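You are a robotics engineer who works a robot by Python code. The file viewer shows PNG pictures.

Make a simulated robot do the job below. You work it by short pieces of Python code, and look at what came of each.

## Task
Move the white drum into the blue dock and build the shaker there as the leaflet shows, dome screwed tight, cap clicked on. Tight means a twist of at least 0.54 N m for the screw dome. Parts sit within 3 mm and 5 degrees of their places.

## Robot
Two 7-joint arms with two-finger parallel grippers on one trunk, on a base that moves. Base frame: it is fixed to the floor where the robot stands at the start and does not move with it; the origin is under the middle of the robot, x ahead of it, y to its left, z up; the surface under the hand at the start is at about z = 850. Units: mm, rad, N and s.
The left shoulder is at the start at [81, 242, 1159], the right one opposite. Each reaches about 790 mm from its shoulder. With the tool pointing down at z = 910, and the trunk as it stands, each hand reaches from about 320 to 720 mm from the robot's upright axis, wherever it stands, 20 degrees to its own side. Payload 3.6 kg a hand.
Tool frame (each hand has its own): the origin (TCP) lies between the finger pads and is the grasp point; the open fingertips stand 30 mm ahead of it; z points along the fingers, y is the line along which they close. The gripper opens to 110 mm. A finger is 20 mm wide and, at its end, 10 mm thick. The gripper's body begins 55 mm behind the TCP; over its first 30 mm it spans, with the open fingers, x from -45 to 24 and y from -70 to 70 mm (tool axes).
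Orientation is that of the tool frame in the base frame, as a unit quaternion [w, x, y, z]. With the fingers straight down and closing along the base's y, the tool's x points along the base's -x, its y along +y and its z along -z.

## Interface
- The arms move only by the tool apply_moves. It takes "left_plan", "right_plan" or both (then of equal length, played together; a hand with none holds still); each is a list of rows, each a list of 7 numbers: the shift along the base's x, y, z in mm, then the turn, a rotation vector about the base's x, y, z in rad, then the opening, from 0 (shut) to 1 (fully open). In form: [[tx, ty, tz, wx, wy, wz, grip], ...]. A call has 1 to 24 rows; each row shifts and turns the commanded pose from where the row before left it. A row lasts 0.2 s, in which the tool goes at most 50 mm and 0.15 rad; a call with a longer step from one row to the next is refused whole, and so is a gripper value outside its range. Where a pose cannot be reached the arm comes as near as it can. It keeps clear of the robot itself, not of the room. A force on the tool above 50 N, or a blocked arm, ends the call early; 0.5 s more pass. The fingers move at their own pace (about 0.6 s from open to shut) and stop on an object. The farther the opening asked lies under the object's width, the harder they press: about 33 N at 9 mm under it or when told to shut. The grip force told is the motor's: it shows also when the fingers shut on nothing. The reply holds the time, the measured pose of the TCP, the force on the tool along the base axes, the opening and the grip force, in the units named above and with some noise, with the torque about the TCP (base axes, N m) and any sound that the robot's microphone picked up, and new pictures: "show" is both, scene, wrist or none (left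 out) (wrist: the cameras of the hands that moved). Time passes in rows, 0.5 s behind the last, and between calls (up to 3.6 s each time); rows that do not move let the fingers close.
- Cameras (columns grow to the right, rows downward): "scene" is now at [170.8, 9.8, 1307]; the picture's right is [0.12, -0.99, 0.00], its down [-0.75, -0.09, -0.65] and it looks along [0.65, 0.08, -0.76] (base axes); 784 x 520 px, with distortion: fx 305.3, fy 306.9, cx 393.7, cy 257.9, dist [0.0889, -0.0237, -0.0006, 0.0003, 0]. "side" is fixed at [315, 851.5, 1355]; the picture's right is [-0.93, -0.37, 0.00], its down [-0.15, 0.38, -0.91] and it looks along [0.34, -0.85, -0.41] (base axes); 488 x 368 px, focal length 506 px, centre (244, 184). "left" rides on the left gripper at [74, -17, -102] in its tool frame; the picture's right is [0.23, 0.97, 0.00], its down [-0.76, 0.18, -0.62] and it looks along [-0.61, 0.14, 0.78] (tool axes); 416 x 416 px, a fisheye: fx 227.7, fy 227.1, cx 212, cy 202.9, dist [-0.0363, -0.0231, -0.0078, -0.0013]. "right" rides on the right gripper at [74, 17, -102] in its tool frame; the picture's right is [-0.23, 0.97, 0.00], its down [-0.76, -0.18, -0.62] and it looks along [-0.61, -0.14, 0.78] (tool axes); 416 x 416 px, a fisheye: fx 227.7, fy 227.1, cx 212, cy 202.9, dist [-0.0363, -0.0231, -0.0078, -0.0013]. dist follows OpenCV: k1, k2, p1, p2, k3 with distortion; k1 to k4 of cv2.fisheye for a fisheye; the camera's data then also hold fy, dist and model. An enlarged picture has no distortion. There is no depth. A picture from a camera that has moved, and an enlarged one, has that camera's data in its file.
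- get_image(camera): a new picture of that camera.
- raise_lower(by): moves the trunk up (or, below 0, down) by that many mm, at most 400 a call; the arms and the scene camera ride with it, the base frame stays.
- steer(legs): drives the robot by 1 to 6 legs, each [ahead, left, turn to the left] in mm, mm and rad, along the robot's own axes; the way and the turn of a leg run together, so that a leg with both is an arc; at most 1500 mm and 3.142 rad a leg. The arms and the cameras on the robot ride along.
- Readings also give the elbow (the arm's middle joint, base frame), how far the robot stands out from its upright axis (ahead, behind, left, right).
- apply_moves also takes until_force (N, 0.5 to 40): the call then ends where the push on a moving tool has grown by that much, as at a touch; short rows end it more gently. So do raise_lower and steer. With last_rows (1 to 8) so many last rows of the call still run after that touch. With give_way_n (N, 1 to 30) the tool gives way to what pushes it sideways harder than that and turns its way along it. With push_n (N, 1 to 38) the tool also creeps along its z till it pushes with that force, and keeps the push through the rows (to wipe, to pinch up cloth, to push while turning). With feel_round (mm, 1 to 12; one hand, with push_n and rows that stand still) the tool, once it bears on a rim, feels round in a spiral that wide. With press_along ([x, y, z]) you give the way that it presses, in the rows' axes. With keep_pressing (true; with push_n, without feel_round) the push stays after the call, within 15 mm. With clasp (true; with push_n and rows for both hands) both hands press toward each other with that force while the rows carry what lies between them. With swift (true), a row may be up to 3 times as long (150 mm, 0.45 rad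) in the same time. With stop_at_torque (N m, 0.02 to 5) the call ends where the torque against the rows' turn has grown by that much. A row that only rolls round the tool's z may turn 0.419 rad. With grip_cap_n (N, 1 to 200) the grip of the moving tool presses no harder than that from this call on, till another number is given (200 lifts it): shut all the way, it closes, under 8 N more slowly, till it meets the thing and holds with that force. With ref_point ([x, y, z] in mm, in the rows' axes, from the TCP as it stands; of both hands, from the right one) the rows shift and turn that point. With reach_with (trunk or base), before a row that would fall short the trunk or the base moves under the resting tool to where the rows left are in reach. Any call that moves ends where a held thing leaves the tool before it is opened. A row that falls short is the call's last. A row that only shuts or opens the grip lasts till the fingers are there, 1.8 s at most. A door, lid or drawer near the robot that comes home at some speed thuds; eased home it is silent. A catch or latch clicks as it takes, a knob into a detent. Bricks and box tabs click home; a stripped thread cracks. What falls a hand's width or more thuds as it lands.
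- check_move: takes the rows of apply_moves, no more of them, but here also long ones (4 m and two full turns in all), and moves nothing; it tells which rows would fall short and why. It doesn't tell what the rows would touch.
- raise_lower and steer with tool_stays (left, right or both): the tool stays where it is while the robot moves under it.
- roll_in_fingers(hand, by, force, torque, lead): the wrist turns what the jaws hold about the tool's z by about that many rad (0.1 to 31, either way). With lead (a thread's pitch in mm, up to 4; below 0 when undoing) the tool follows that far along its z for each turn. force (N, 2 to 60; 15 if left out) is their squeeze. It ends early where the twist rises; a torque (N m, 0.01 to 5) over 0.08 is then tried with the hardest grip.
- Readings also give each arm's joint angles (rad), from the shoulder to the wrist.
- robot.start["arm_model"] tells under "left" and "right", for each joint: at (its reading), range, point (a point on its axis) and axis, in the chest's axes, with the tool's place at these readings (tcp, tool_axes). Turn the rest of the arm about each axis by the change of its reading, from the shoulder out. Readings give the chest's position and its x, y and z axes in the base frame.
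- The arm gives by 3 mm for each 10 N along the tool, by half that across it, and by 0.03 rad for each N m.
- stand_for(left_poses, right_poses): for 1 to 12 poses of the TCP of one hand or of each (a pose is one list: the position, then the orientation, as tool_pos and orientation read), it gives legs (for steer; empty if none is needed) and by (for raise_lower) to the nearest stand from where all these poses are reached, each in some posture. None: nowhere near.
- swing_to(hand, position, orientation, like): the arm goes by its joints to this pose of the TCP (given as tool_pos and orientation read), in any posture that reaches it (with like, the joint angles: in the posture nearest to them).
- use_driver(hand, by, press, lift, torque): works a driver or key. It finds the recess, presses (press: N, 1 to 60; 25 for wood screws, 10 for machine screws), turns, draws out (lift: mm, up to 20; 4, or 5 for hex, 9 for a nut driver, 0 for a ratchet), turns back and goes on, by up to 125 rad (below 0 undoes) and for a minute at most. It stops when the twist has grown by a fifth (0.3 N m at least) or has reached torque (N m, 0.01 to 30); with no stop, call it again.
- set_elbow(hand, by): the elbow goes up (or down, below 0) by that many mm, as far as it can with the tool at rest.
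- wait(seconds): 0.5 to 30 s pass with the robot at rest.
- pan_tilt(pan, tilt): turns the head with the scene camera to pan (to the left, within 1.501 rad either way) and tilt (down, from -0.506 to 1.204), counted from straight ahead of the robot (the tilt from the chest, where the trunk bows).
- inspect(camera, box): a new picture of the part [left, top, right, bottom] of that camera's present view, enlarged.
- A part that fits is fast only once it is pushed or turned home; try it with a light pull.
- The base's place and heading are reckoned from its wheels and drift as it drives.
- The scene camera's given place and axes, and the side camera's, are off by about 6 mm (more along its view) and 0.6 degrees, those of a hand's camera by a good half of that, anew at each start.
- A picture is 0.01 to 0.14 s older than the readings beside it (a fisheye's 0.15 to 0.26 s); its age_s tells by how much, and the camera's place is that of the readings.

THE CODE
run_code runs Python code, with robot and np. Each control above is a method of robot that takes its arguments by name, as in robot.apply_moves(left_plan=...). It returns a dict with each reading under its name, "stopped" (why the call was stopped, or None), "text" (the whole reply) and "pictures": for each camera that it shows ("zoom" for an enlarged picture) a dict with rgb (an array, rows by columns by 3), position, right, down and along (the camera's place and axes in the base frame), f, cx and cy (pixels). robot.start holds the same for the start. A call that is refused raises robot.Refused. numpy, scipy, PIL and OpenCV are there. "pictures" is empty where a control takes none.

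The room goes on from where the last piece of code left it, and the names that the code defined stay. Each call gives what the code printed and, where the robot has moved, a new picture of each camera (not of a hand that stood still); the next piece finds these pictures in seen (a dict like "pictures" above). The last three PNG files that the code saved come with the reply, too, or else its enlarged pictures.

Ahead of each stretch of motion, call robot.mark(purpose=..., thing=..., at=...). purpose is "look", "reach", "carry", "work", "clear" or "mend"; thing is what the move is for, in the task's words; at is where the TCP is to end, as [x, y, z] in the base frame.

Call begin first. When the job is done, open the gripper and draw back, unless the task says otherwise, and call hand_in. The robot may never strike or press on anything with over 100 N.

Request:
begin()

```text
The code runs in /workdir/runs/start0.
time_s: 0.0
left_tool_pos: [394.4, 238.9, 1129.1]
left_orientation: [-0.001, -0.001, 1.0, 0.0]
left_contact_force: [0.3, -0.3, 0.7]
left_wrist_torque: [0.03, -0.02, -0.02]
left_finger_gap: 110.2
left_grasp_force: 0.0
left_joint angles: [2.206, 0.977, -1.553, 2.089, 2.798, -2.232, 1.958]
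left_elbow: [260.6, 484.9, 1250.2]
right_tool_pos: [457.4, -126.5, 1170.8]
right_orientation: [0.0, 0.001, 1.0, 0.001]
right_contact_force: [-0.1, 0.4, 0.4]
right_wrist_torque: [-0.01, -0.01, 0.04]
right_finger_gap: 110.1
right_grasp_force: 0.1
right_joint angles: [2.368, 0.529, -1.749, 1.688, -1.705, 2.039, -2.69]
right_elbow: [314.8, -374.5, 1320.0]
trunk travel left (down, up): [-275.0, 488.0]
robot x, y, heading: [-0.6, 2.4, -0.003]
stands out: [514.0, 270.0, 547.0, 442.0]
chest position: [62.5, 0.1, 1161.5]
chest axes: [[0.9852, 0.0, -0.1713], [0.0, 1.0, -0.0001], [0.1713, 0.0001, 0.9852]]
head pan, tilt: [0.12, 0.86]
at 0 s; pictures: scene, right, left, side
```

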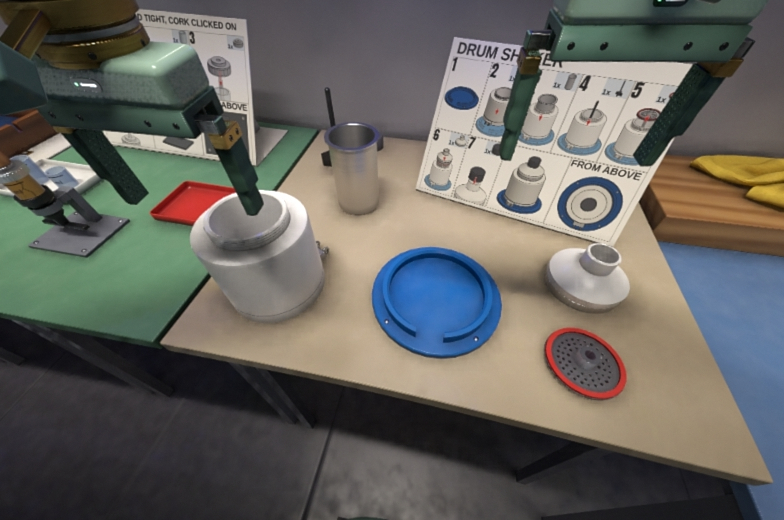

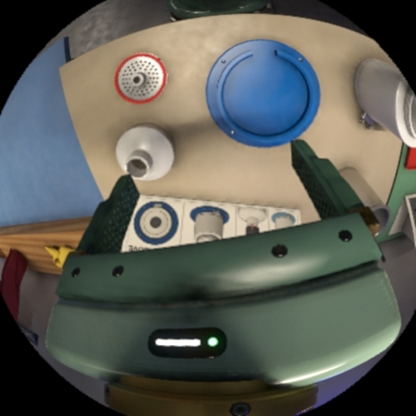

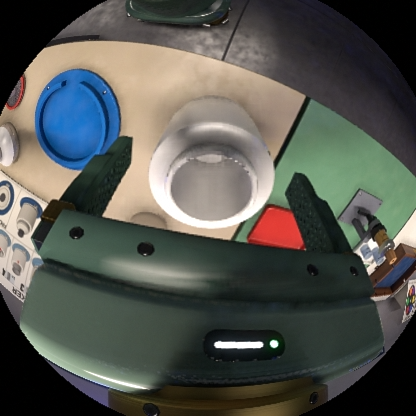

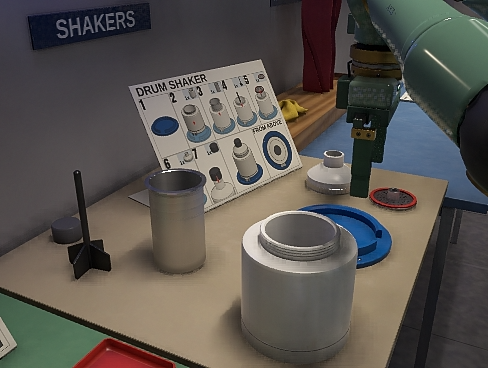

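```python
from PIL import Image
print(robot.start.keys())
r=robot.inspect(camera="scene", box=[410,25,700,250])
Image.fromarray(r['pictures']['zoom']['rgb']).save('a.png')
r=robot.inspect(camera="side", box=[120,50,310,215])
Image.fromarray(r['pictures']['zoom']['rgb']).save('b.png')
print(r['text'])
print({k:v for k,v in r['pictures']['zoom'].items() if k!='rgb'})
print(robot.start['arm_model'])
print({k:v for k,v in robot.start['pictures']['scene'].items() if k!='rgb'})
```

```text
dict_keys(['stopped', 'text', 'time_s', 'left_tool_pos', 'left_orientation', 'left_contact_force', 'left_wrist_torque', 'left_finger_gap', 'left_grasp_force', 'left_joint angles', 'left_elbow', 'right_tool_pos', 'right_orientation', 'right_contact_force', 'right_wrist_torque', 'right_finger_gap', 'right_grasp_force', 'right_joint angles', 'right_elbow', 'trunk travel left (down, up)', 'robot x, y, heading', 'stands out', 'chest position', 'chest axes', 'head pan, tilt', 'pictures', 'arm_model'])
2.23 times; it has an f, cx and cy of its own
{'position': array([ 315. ,  851.5, 1355. ]), 'right': array([-0.9285, -0.3714,  0.    ]), 'down': array([-0.1505,  0.3762, -0.9142]), 'along': array([ 0.3395, -0.8488, -0.4052]), 'f': 1127.5, 'cx': 308.7, 'cy': 298.9, 'age_s': 0.102}
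{'left': {'at': [2.20522, 0.97651, -1.55404, 2.08933, 2.79776, -2.2321, 1.95843], 'range': [[-1.15192, 2.96706], [-0.40143, 2.56563], [-2.56563, 2.56563], [0.03491, 2.51327], [-2.86234, 2.86234], [-2.86234, 2.86234], [-3.00197, 3.00197]], 'point': [[19.3, 173.6, 0.2], [19.3, 241.6, 0.2], [61.5, 319.2, 31.3], [179.1, 483.8, 118.6], [232.0, 414.1, 159.5], [300.0, 238.4, 213.1], [309.5, 238.4, 159.0]], 'axis': [[0.0, -1.0, -0.0001], [-0.5932, -0.0001, 0.805], [-0.4507, -0.8286, -0.3322], [0.6043, -0.0093, -0.7967], [-0.3473, 0.8969, -0.2739], [-0.8756, 0.3271, 0.3553], [-0.1715, -0.0001, 0.9852]], 'slides': [False, False, False, False, False, False, False], 'tcp': [332.6, 238.4, 26.0], 'tool_axes': [[-0.9852, -0.0002, -0.1715], [-0.0002, 1.0, 0.0], [0.1715, 0.0001, -0.9852]]}, 'right': {'at': [2.36806, 0.52866, -1.74882, 1.68721, -1.70501, 2.03872, -2.68903], 'range': [[-1.15192, 2.96706], [-0.40143, 2.56563], [-2.56563, 2.56563], [0.03491, 2.51327], [-2.86234, 2.86234], [-2.86234, 2.86234], [-3.00197, 3.00197]], 'point': [[19.3, -173.8, 0.2], [19.3, -241.8, 0.2], [75.8, -289.0, 58.0], [221.3, -374.4, 199.7], [277.2, -302.9, 233.0], [355.6, -126.2, 264.1], [365.0, -126.2, 209.9]], 'axis': [[0.0, -1.0, -0.0001], [0.7158, 0.0001, -0.6983], [0.603, -0.5045, 0.618], [-0.6421, 0.1528, 0.7512], [0.4002, 0.9026, 0.1585], [-0.2865, 0.779, -0.5577], [0.1711, -0.0004, -0.9853]], 'slides': [False, False, False, False, False, False, False], 'tcp': [388.1, -126.2, 76.9], 'tool_axes': [[-0.9853, 0.0013, -0.1711], [0.0013, 1.0, -0.0001], [0.1711, -0.0004, -0.9853]]}}
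{'position': array([ 170.8,    9.8, 1307. ]), 'right': array([ 0.1202, -0.9928,  0.    ]), 'down': array([-0.7535, -0.0912, -0.6511]), 'along': array([ 0.6464,  0.0782, -0.759 ]), 'f': 305.3, 'cx': 393.7, 'cy': 257.9, 'fy': 306.9, 'dist': array([ 0.0889, -0.0237, -0.0006,  0.0003,  0.    ]), 'model': 'radial', 'age_s': 0.021}
at 0 s; pictures: a.png, b.png
```

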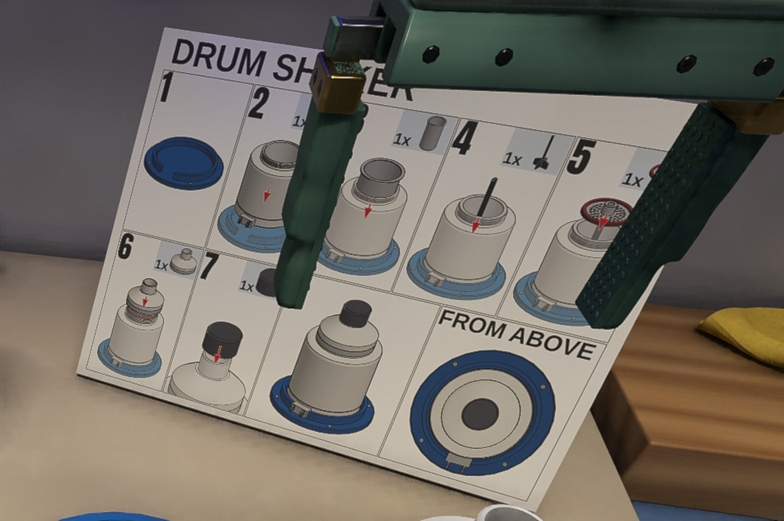

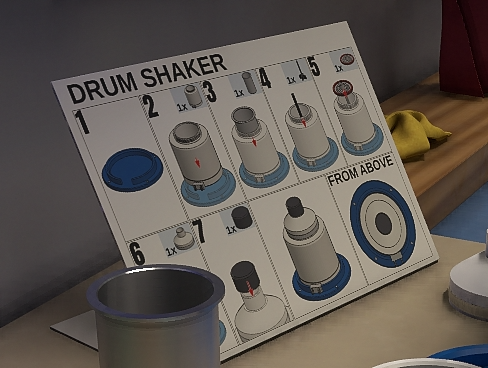

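```python
def zoom(cam,box,fn=None):
    r=robot.inspect(camera=cam, box=box)
    p=r['pictures']['zoom']
    if fn: Image.fromarray(p['rgb']).save(fn)
    return p
z1=zoom('scene',[470,55,600,145],'a.png')
z2=zoom('scene',[560,70,690,170],'b.png')
z3=zoom('scene',[490,145,640,245],'c.png')
```

```text
at 0 s; pictures: a.png, b.png, c.png
```

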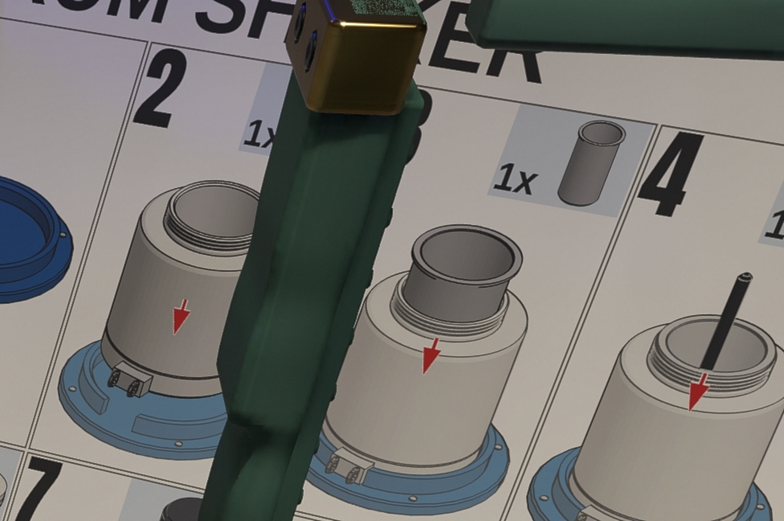

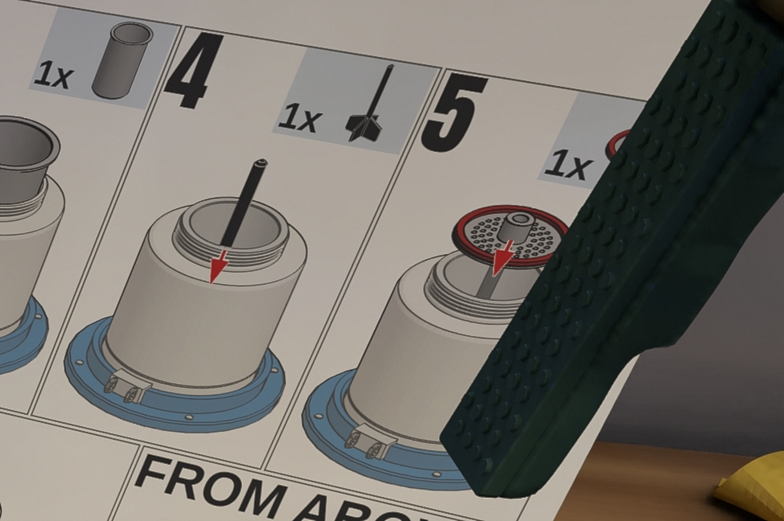

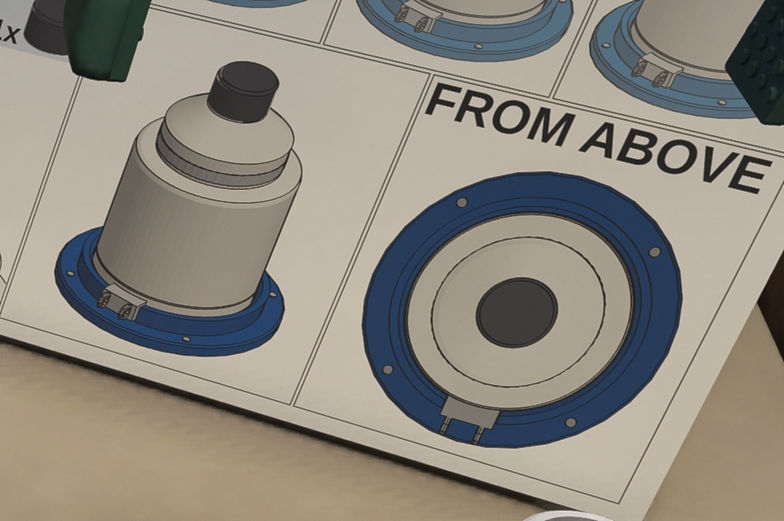

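```python
z1=zoom('scene',[415,125,535,210],'a.png')
z2=zoom('side',[170,70,290,160],'b.png')
z3=zoom('side',[30,150,230,300],'c.png')
```

```text
at 0 s; pictures: a.png, b.png, c.png
```

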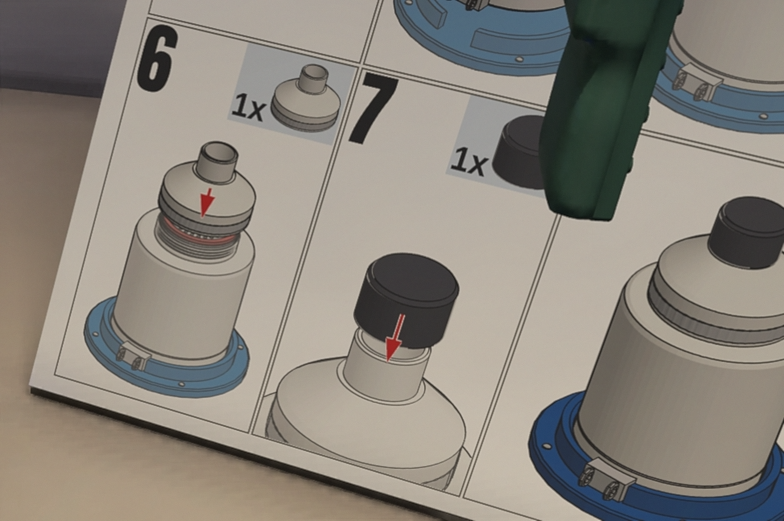

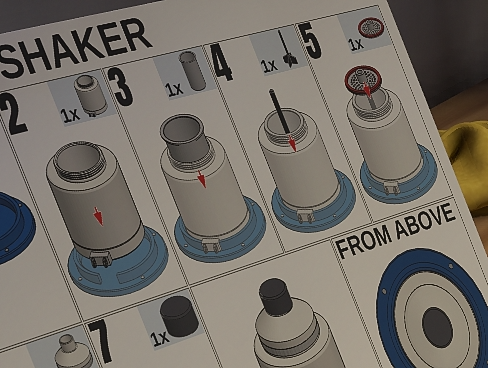

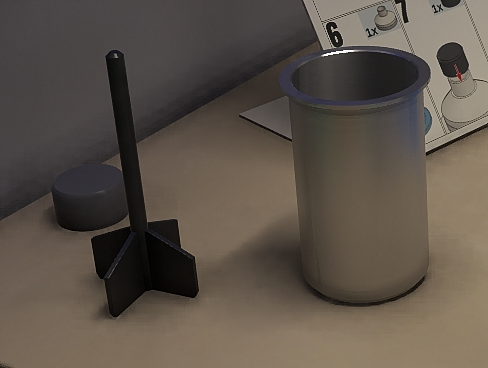

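```python
z1=zoom('scene',[170,180,380,330],'a.png')
z2=zoom('scene',[350,235,530,365],'b.png')
z3=zoom('scene',[490,230,700,410],'c.png')
```

```text
at 0 s; pictures: a.png, b.png, c.png
```

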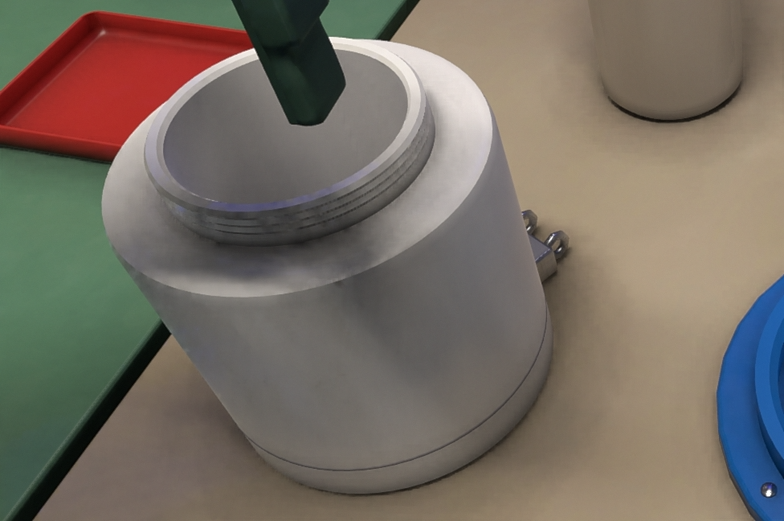

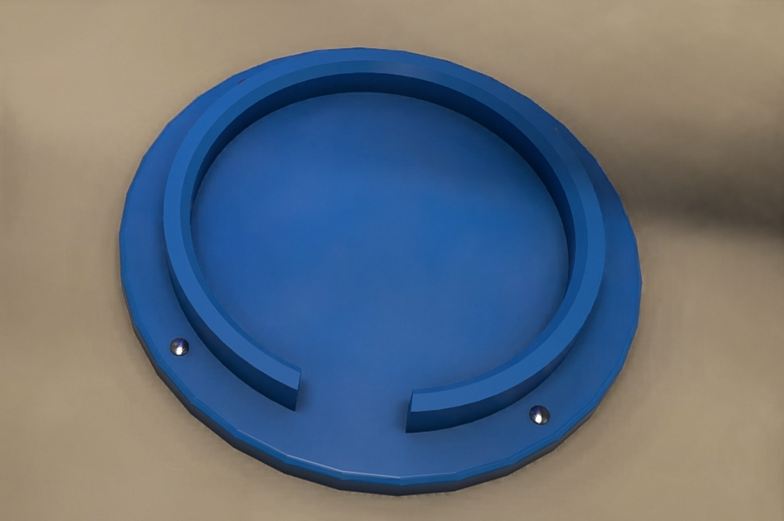

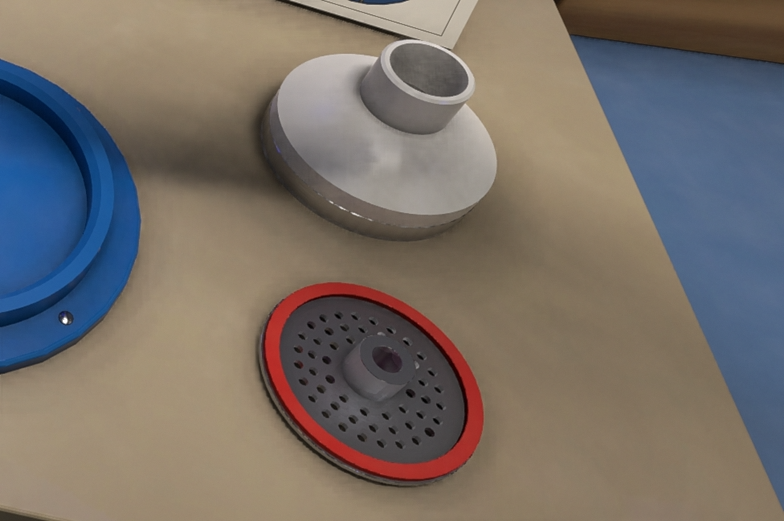

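```python
z1=zoom('scene',[270,80,440,225],'a.png')
z2=zoom('side',[220,130,440,368],'b.png')
z3=zoom('left',[120,80,300,260],'c.png')
```

```text
at 0 s; pictures: a.png, b.png, c.png
```

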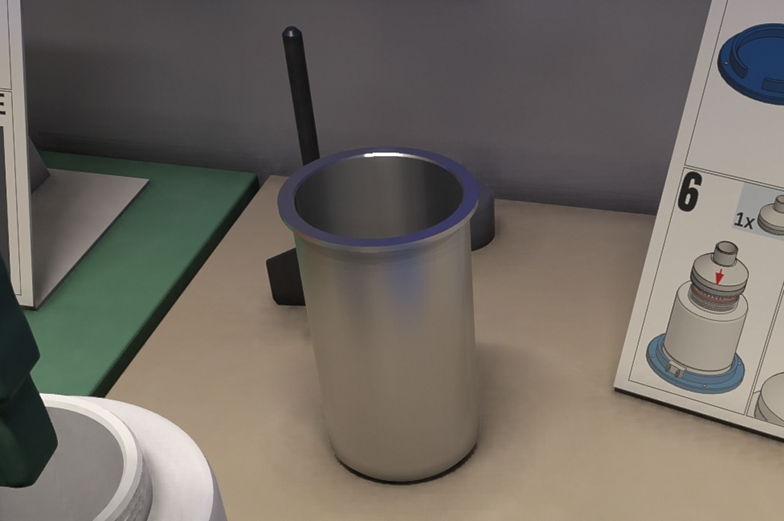

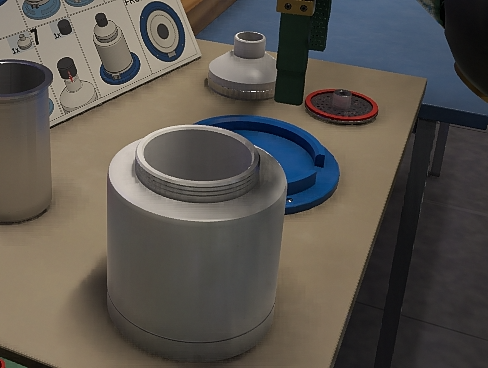

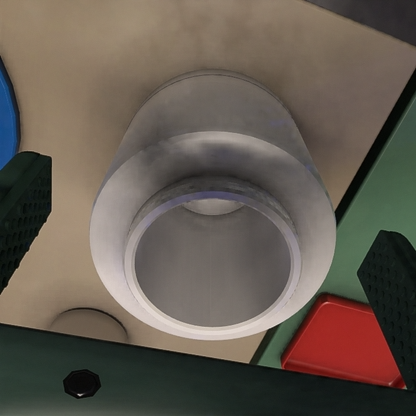

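```python
z1=zoom('right',[190,25,335,165],'a.png')
z2=zoom('right',[85,45,205,195],'b.png')
z3=zoom('right',[330,50,416,160],'c.png')
```

```text
at 0 s; pictures: a.png, b.png, c.png
```

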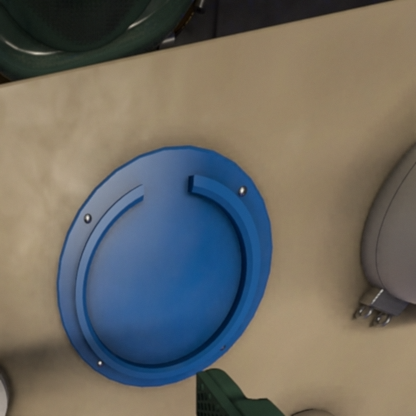

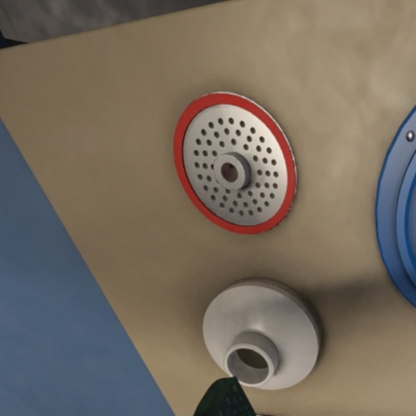

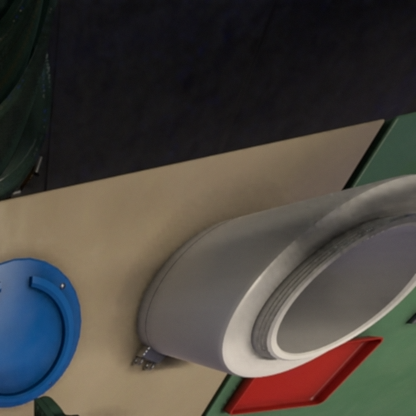

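```python
import cv2
from scipy.optimize import least_squares
from scipy.spatial.transform import Rotation as Rot
from scipy import ndimage as ndi
def Rcam(p): return np.array([p['right'],p['down'],p['along']],float)
def proj(p,X):
    X=np.atleast_2d(np.array(X,float)); c=(X-np.array(p['position']))@Rcam(p).T
    fx=p['f']; fy=p.get('fy',fx)
    x=c[:,0]/c[:,2]; y=c[:,1]/c[:,2]
    if 'dist' in p and p.get('dist') is not None:
        d=p['dist']
        if len(d)==4:
            r=np.hypot(c[:,0],c[:,1]); th=np.arctan2(r,c[:,2]); td=th*(1+d[0]*th**2+d[1]*th**4+d[2]*th**6+d[3]*th**8)
            x=td*c[:,0]/np.maximum(r,1e-9); y=td*c[:,1]/np.maximum(r,1e-9)
        else:
            r2=x*x+y*y; k=1+d[0]*r2+d[1]*r2**2+d[4]*r2**3
            x,y=x*k+2*d[2]*x*y+d[3]*(r2+2*x*x), y*k+d[2]*(r2+2*y*y)+2*d[3]*x*y
    return np.stack([fx*x+p['cx'],fy*y+p['cy']],1)
def ray(p,uv):
    uv=np.atleast_2d(np.array(uv,float)); fx=p['f']; fy=p.get('fy',fx)
    K=np.array([[fx,0,p['cx']],[0,fy,p['cy']],[0,0,1.]])
    if 'dist' in p and p.get('dist') is not None:
        d=np.array(p['dist'],float)
        if len(d)==4: n=cv2.fisheye.undistortPoints(uv[None],K,d)[0]
        else: n=cv2.undistortPoints(uv[:,None],K,d)[:,0]
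    else: n=np.stack([(uv[:,0]-p['cx'])/fx,(uv[:,1]-p['cy'])/fy],1)
    v=np.c_[n,np.ones(len(n))]@Rcam(p); return v/np.linalg.norm(v,axis=1)[:,None]
def onz(p,uv,z):
    v=ray(p,uv); o=np.array(p['position']); t=(z-o[2])/v[:,2]; return o+v*t[:,None]
def tri(*obs):
    A=np.zeros((3,3)); b=np.zeros(3)
    for p,uv in obs:
        v=ray(p,uv)[0]; M=np.eye(3)-np.outer(v,v); A+=M; b+=M@np.array(p['position'])
    X=np.linalg.solve(A,b)
    return X,[float(np.linalg.norm(np.cross(X-np.array(p['position']),ray(p,uv)[0]))) for p,uv in obs]
def circ(c,r,n=90,a0=0,a1=2*np.pi):
    a=np.linspace(a0,a1,n); return np.stack([c[0]+r*np.cos(a),c[1]+r*np.sin(a),np.full(n,c[2])],1)
def fitc(P):
    P=np.array(P)[:,:2]; A=np.c_[2*P,np.ones(len(P))]; s=np.linalg.lstsq(A,(P**2).sum(1),rcond=None)[0]
    r=np.sqrt(s[2]+s[0]**2+s[1]**2); return s[0],s[1],r,np.std(np.linalg.norm(P-s[:2],axis=1)-r)
np.set_printoptions(precision=2,suppress=True,linewidth=160)
S=robot.start['pictures']
print(S.keys())
sc,sd,L,R=S['scene'],S['side'],S['left'],S['right']
print('dock', tri((sc,(437,297)),(R,(262,93))))
print('dome top', tri((sc,(602,253)),(R,(138,167)),(sd,(334,153))))
print('strainer hub', tri((sc,(590,355)),(R,(138,79)),(sd,(393,193))))
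print('drum top', tri((sc,(246,217)),(L,(210,184)),(sd,(301,230))))
print('liner top', tri((sc,(353,137)),(sd,(176,180))))
print('paddle top', tri((sc,(327,88)),(sd,(77,171))))
print('cap', onz(sd,(67,233),850))
print('table corners', onz(sc,[(161,344),(772,484),(320,130)],850))
print('leaflet', onz(sc,[(416,190),(617,246)],850))
```

```text
dict_keys(['scene', 'right', 'left', 'side'])
dock (array([481.42, -33.19, 843.6 ]), [2.9275693847471507, 2.927569384747075])
dome top (array([ 536.84, -277.54,  935.06]), [1.594199247035597, 1.6970473112597046, 1.1062783987647895])
strainer hub (array([ 391.46, -246.53,  870.32]), [2.8040689049231586, 1.2788726846007894, 3.947723477876349])
drum top (array([ 467.84,  253.17, 1013.27]), [1.860922363565828, 3.478027380318613, 1.710883018447413])
liner top (array([ 719.18,  154.45, 1007.78]), [1.3646188048180035, 1.364618804818291])
paddle top (array([ 858.33,  236.2 , 1034.71]), [1.1316650195751872, 1.1316650195747537])
cap [[979.74 153.76 850.  ]]
table corners [[ 344.95  390.62  850.  ]
 [ 273.61 -415.58  850.  ]
 [1029.5   335.06  850.  ]]
leaflet [[ 780.18   29.2   850.  ]
 [ 642.75 -374.08  850.  ]]
at 0 s; pictures: none, as the robot has not moved
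```

```python
Z={}
Z['sc_drum']=zoom('scene',[170,180,380,330]); Z['sc_dock']=zoom('scene',[350,235,530,365]); Z['sc_rt']=zoom('scene',[490,230,700,410])
Z['sc_lin']=zoom('scene',[270,80,440,225]); Z['sd_all']=zoom('side',[220,130,440,368]); Z['L_drum']=zoom('left',[120,80,300,260])
Z['R_dock']=zoom('right',[190,25,335,165]); Z['R_rt']=zoom('right',[85,45,205,195]); Z['R_lug']=zoom('right',[330,50,416,160]); Z['sd_lin']=zoom('side',[30,150,230,300])
def fit3(obs,x0):
    def res(x):
        o=[]
        for p,uv in obs:
            P=onz(p,uv,x[2]); o+=list(np.linalg.norm(P[:,:2]-x[:2],axis=1)-x[3])
        return np.array(o)
    s=least_squares(res,x0); return s.x,np.std(s.fun)
print('neck outer',fit3([(Z['sc_drum'],[(145,152),(240,211),(426,100),(350,40),(200,70),(390,163)]),(Z['sd_all'],[(135,157),(256,157),(196,125),(196,189)]),(Z['L_drum'],[(124,266),(300,266),(212,338),(212,191)])],[468,253,1013,48]))
print('neck inner',fit3([(Z['sc_drum'],[(163,150),(245,202),(408,103),(345,50)]),(Z['sd_all'],[(143,157),(249,157),(196,129),(196,183)]),(Z['L_drum'],[(135,263),(290,263),(212,327),(212,198)])],[468,253,1013,48]))
print('shoulder',fit3([(Z['sc_drum'],[(102,205),(230,296),(493,130),(440,218),(430,48)]),(Z['sd_all'],[(108,172),(287,178),(198,222)]),(Z['L_drum'],[(90,235),(336,240),(212,131)])],[468,253,990,70]))
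print('bottom',fit3([(Z['sc_drum'],[(360,494),(552,350),(270,465),(480,455)]),(Z['sd_all'],[(192,360),(120,330),(260,338)]),(Z['L_drum'],[(212,70),(160,88),(265,90)])],[468,253,850,70]))
print('liner top',fit3([(Z['sc_lin'],[(278,200),(480,193),(380,147),(380,246)]),(Z['sd_lin'],[(279,80),(431,72),(355,46),(355,105)])],[719,154,1007,40]))
print('liner in',fit3([(Z['sc_lin'],[(295,198),(463,193),(380,153),(380,238)]),(Z['sd_lin'],[(292,78),(419,74),(355,52),(355,100)])],[719,154,1007,40]))
print('dock plate',fit3([(Z['sc_dock'],[(120,250),(641,270),(365,48),(370,480),(180,410),(580,405)]),(Z['R_dock'],[(58,290),(272,240),(180,146),(150,384)])],[481,-33,858,95]))
print('dock wall in',fit3([(Z['sc_dock'],[(180,220),(590,240),(365,72),(300,372),(413,392)]),(Z['R_dock'],[(83,285),(247,250),(155,367),(143,193),(193,190)])],[481,-33,870,72]))
print('strainer red',fit3([(Z['sc_rt'],[(264,335),(483,420),(335,283),(415,478),(300,415),(440,340)]),(Z['R_rt'],[(173,148),(297,180),(220,93),(252,234)]),(Z['sd_all'],[(305,103),(378,108),(341,89),(341,121)])],[391,-246,858,48]))
print('dome shoulder',fit3([(Z['sc_rt'],[(277,105),(496,165),(420,214),(345,55),(320,175)]),(Z['R_rt'],[(203,330),(318,340),(255,286),(270,389)])],[537,-277,885,50]))
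print('dome neck',fit3([(Z['sc_rt'],[(380,62),(474,84),(415,40),(440,103)]),(Z['R_rt'],[(224,362),(274,368),(248,344),(252,386)]),(Z['sd_all'],[(234,37),(265,37),(250,32),(250,43)])],[537,-277,935,20]))
```

```text
neck outer (array([ 474.94,  256.13, 1015.13,   55.1 ]), np.float64(2.092485809532219))
neck inner (array([ 473.43,  255.62, 1015.04,   47.91]), np.float64(1.4064931854039548))
shoulder (array([473.04, 255.92, 997.95,  79.12]), np.float64(2.090344912063629))
bottom (array([472.73, 254.85, 850.35,  78.55]), np.float64(0.7491666902832502))
liner top (array([ 718.72,  156.21, 1009.99,   52.22]), np.float64(0.8214826389417706))
liner in (array([ 718.83,  156.76, 1009.63,   43.62]), np.float64(0.6728974729182221))
dock plate (array([482.58, -25.96, 852.65, 112.06]), np.float64(2.3933750961094358))
dock wall in (array([480.74, -29.02, 871.86,  83.31]), np.float64(2.0754074591055955))
strainer red (array([ 390.68, -245.05,  858.31,   52.01]), np.float64(3.1433033233605014))
dome shoulder (array([ 545.35, -287.24,  871.  ,   61.22]), np.float64(0.7048216969855625))
dome neck (array([ 540.1 , -282.92,  929.76,   23.91]), np.float64(1.6611136665938655))
at 0 s; pictures: 026_zoom.png, 027_zoom.png, 028_zoom.png
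```

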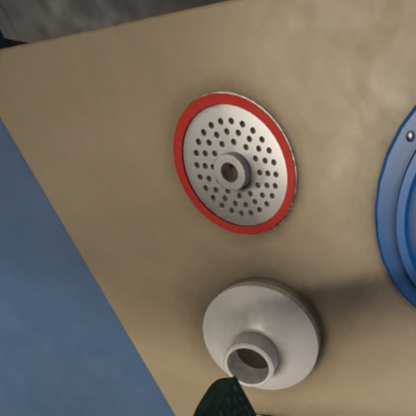

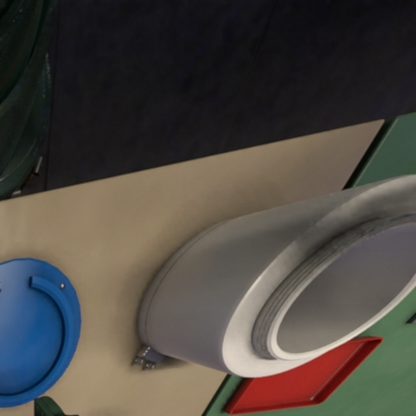

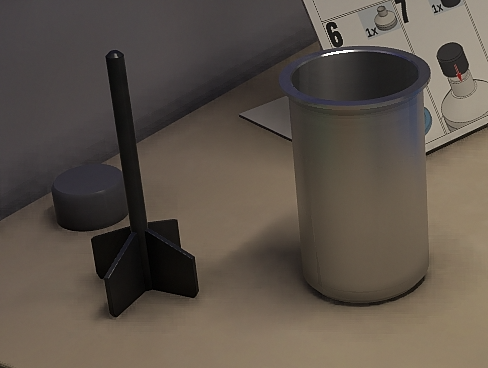

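```python
def Rq(q): return Rot.from_quat([q[1],q[2],q[3],q[0]])
def qR(r): x,y,z,w=r.as_quat(); return [float(w),float(x),float(y),float(z)]
st=robot.start
def toolpts(state,h,P): return np.array(state[h+'_tool_pos'])+Rq(state[h+'_orientation']).apply(np.array(P,float))
def draw(p,curves,fn,scale=1,pts=None):
    im=np.ascontiguousarray(p['rgb']).copy()
    if scale!=1: im=cv2.resize(im,None,fx=scale,fy=scale,interpolation=cv2.INTER_CUBIC)
    cols=[(0,255,0),(255,0,255),(255,255,0),(0,255,255),(255,128,0),(255,0,0)]
    for i,c in enumerate(curves):
        uv=(proj(p,c)+0.5)*scale-0.5
        cv2.polylines(im,[np.round(uv*16).astype(np.int32)],False,cols[i%6],1,cv2.LINE_AA,4)
    if pts is not None:
        for u in pts: cv2.circle(im,tuple(np.round(((np.array(u)+0.5)*scale-0.5)*16).astype(int)),16,(255,0,0),-1,cv2.LINE_AA,4)
    Image.fromarray(im).save(fn)
def fingerbox(state,h):
    g=state[h+'_finger_gap']/2; out=[]
    for s in (1,-1):
        out.append(toolpts(state,h,[[-10,s*g,30],[10,s*g,30],[10,s*(g+10),30],[-10,s*(g+10),30],[-10,s*g,30],[-10,s*g,0],[-10,s*(g+10),0],[-10,s*(g+10),30],[10,s*(g+10),30],[10,s*(g+10),0],[10,s*g,0],[10,s*g,30]]))
    return out
Z['sc_lf']=zoom('scene',[50,90,290,230]); Z['sc_rf']=zoom('scene',[480,20,760,180]); Z['sd_f']=zoom('side',[320,110,430,205])
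draw(Z['sc_lf'],fingerbox(st,'left'),'a.png',1.5); draw(Z['sc_rf'],fingerbox(st,'right'),'b.png',1.5); draw(Z['sd_f'],fingerbox(st,'left'),'c.png',2)
```

```text
at 0 s; pictures: a.png, b.png, c.png
```

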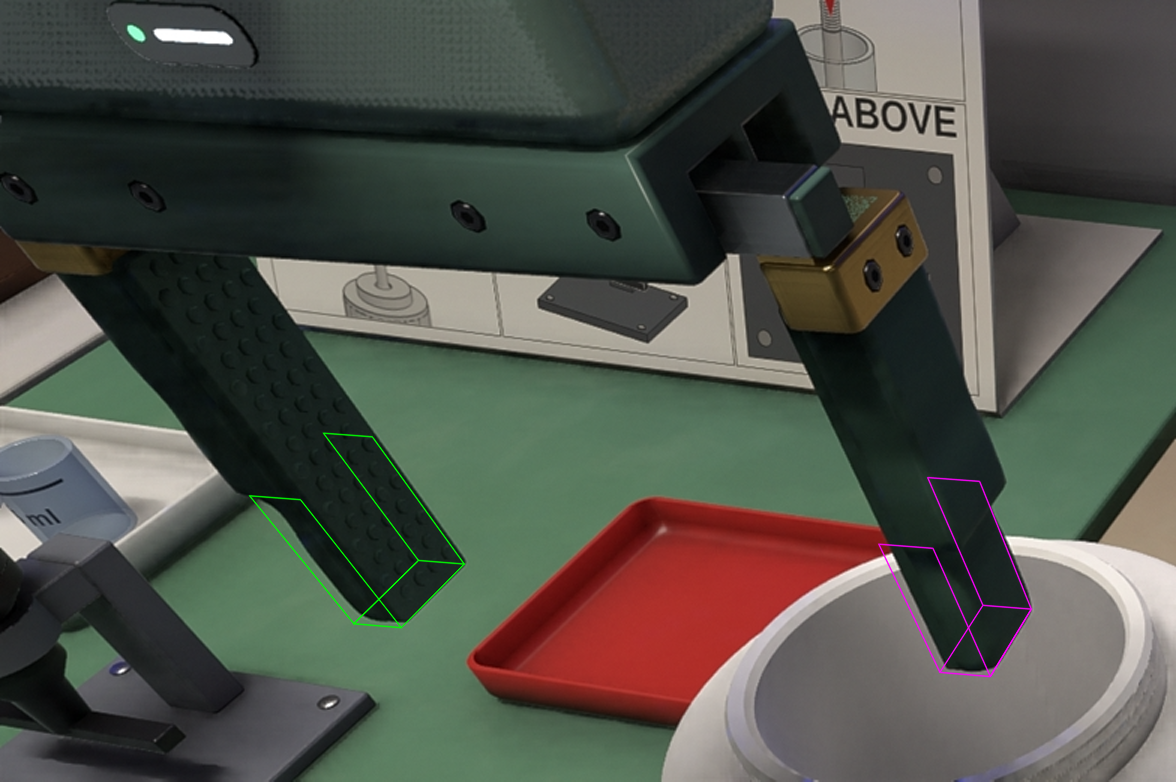

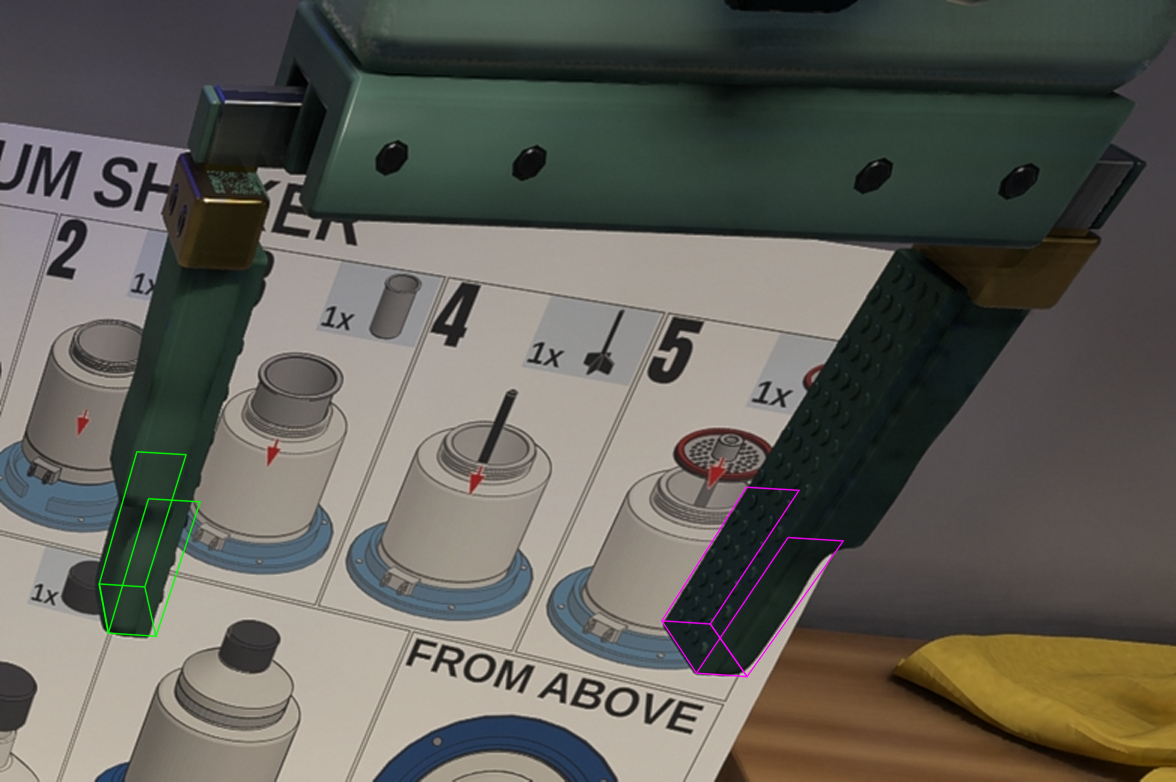

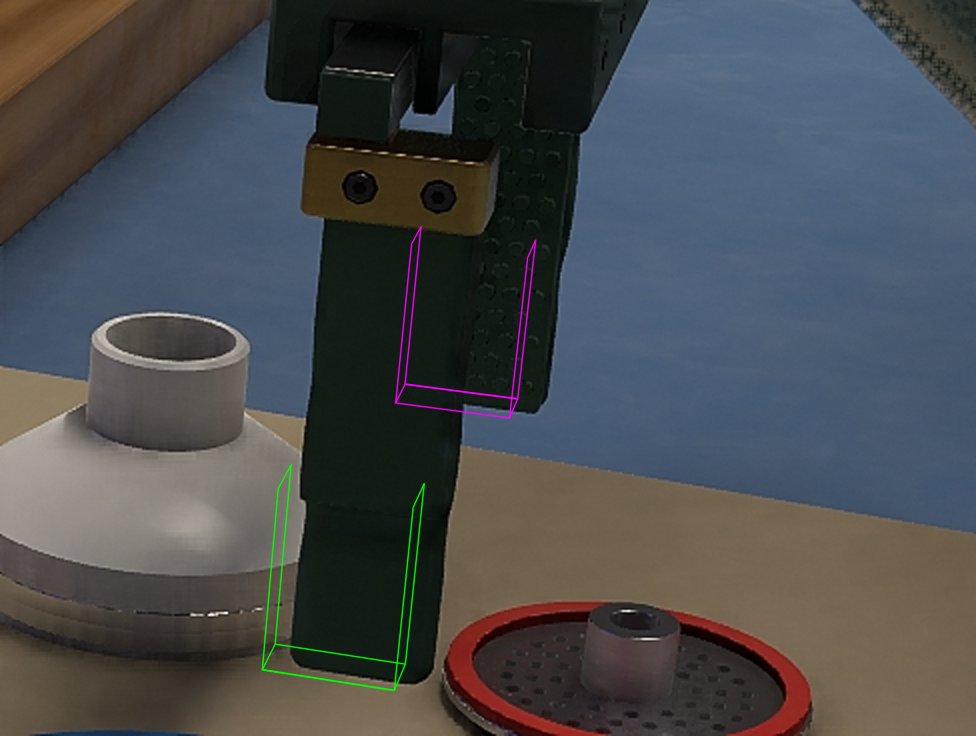

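```python
Z['R_dock2']=zoom('right',[215,45,310,140]); Z['L_dock']=zoom('left',[35,70,125,170]); Z['L_drum2']=zoom('left',[155,100,270,222])
Z['sd_drum']=zoom('side',[230,200,370,365]); Z['sd_dock']=zoom('side',[290,140,430,275])
Z['R_str']=zoom('right',[112,52,170,106]); Z['R_dome']=zoom('right',[115,125,175,182])
def mont(keys,fn,h=520):
    ims=[cv2.resize(Z[k]['rgb'],None,fx=h/Z[k]['rgb'].shape[0],fy=h/Z[k]['rgb'].shape[0],interpolation=cv2.INTER_CUBIC) for k in keys]
    Image.fromarray(np.hstack(ims)).save(fn)
mont(['R_dock2','L_dock'],'a.png',832); mont(['L_drum2','R_str'],'b.png',832); mont(['sd_drum','sd_dock'],'c.png',736)
```

```text
at 0 s; pictures: a.png, b.png, c.png
```

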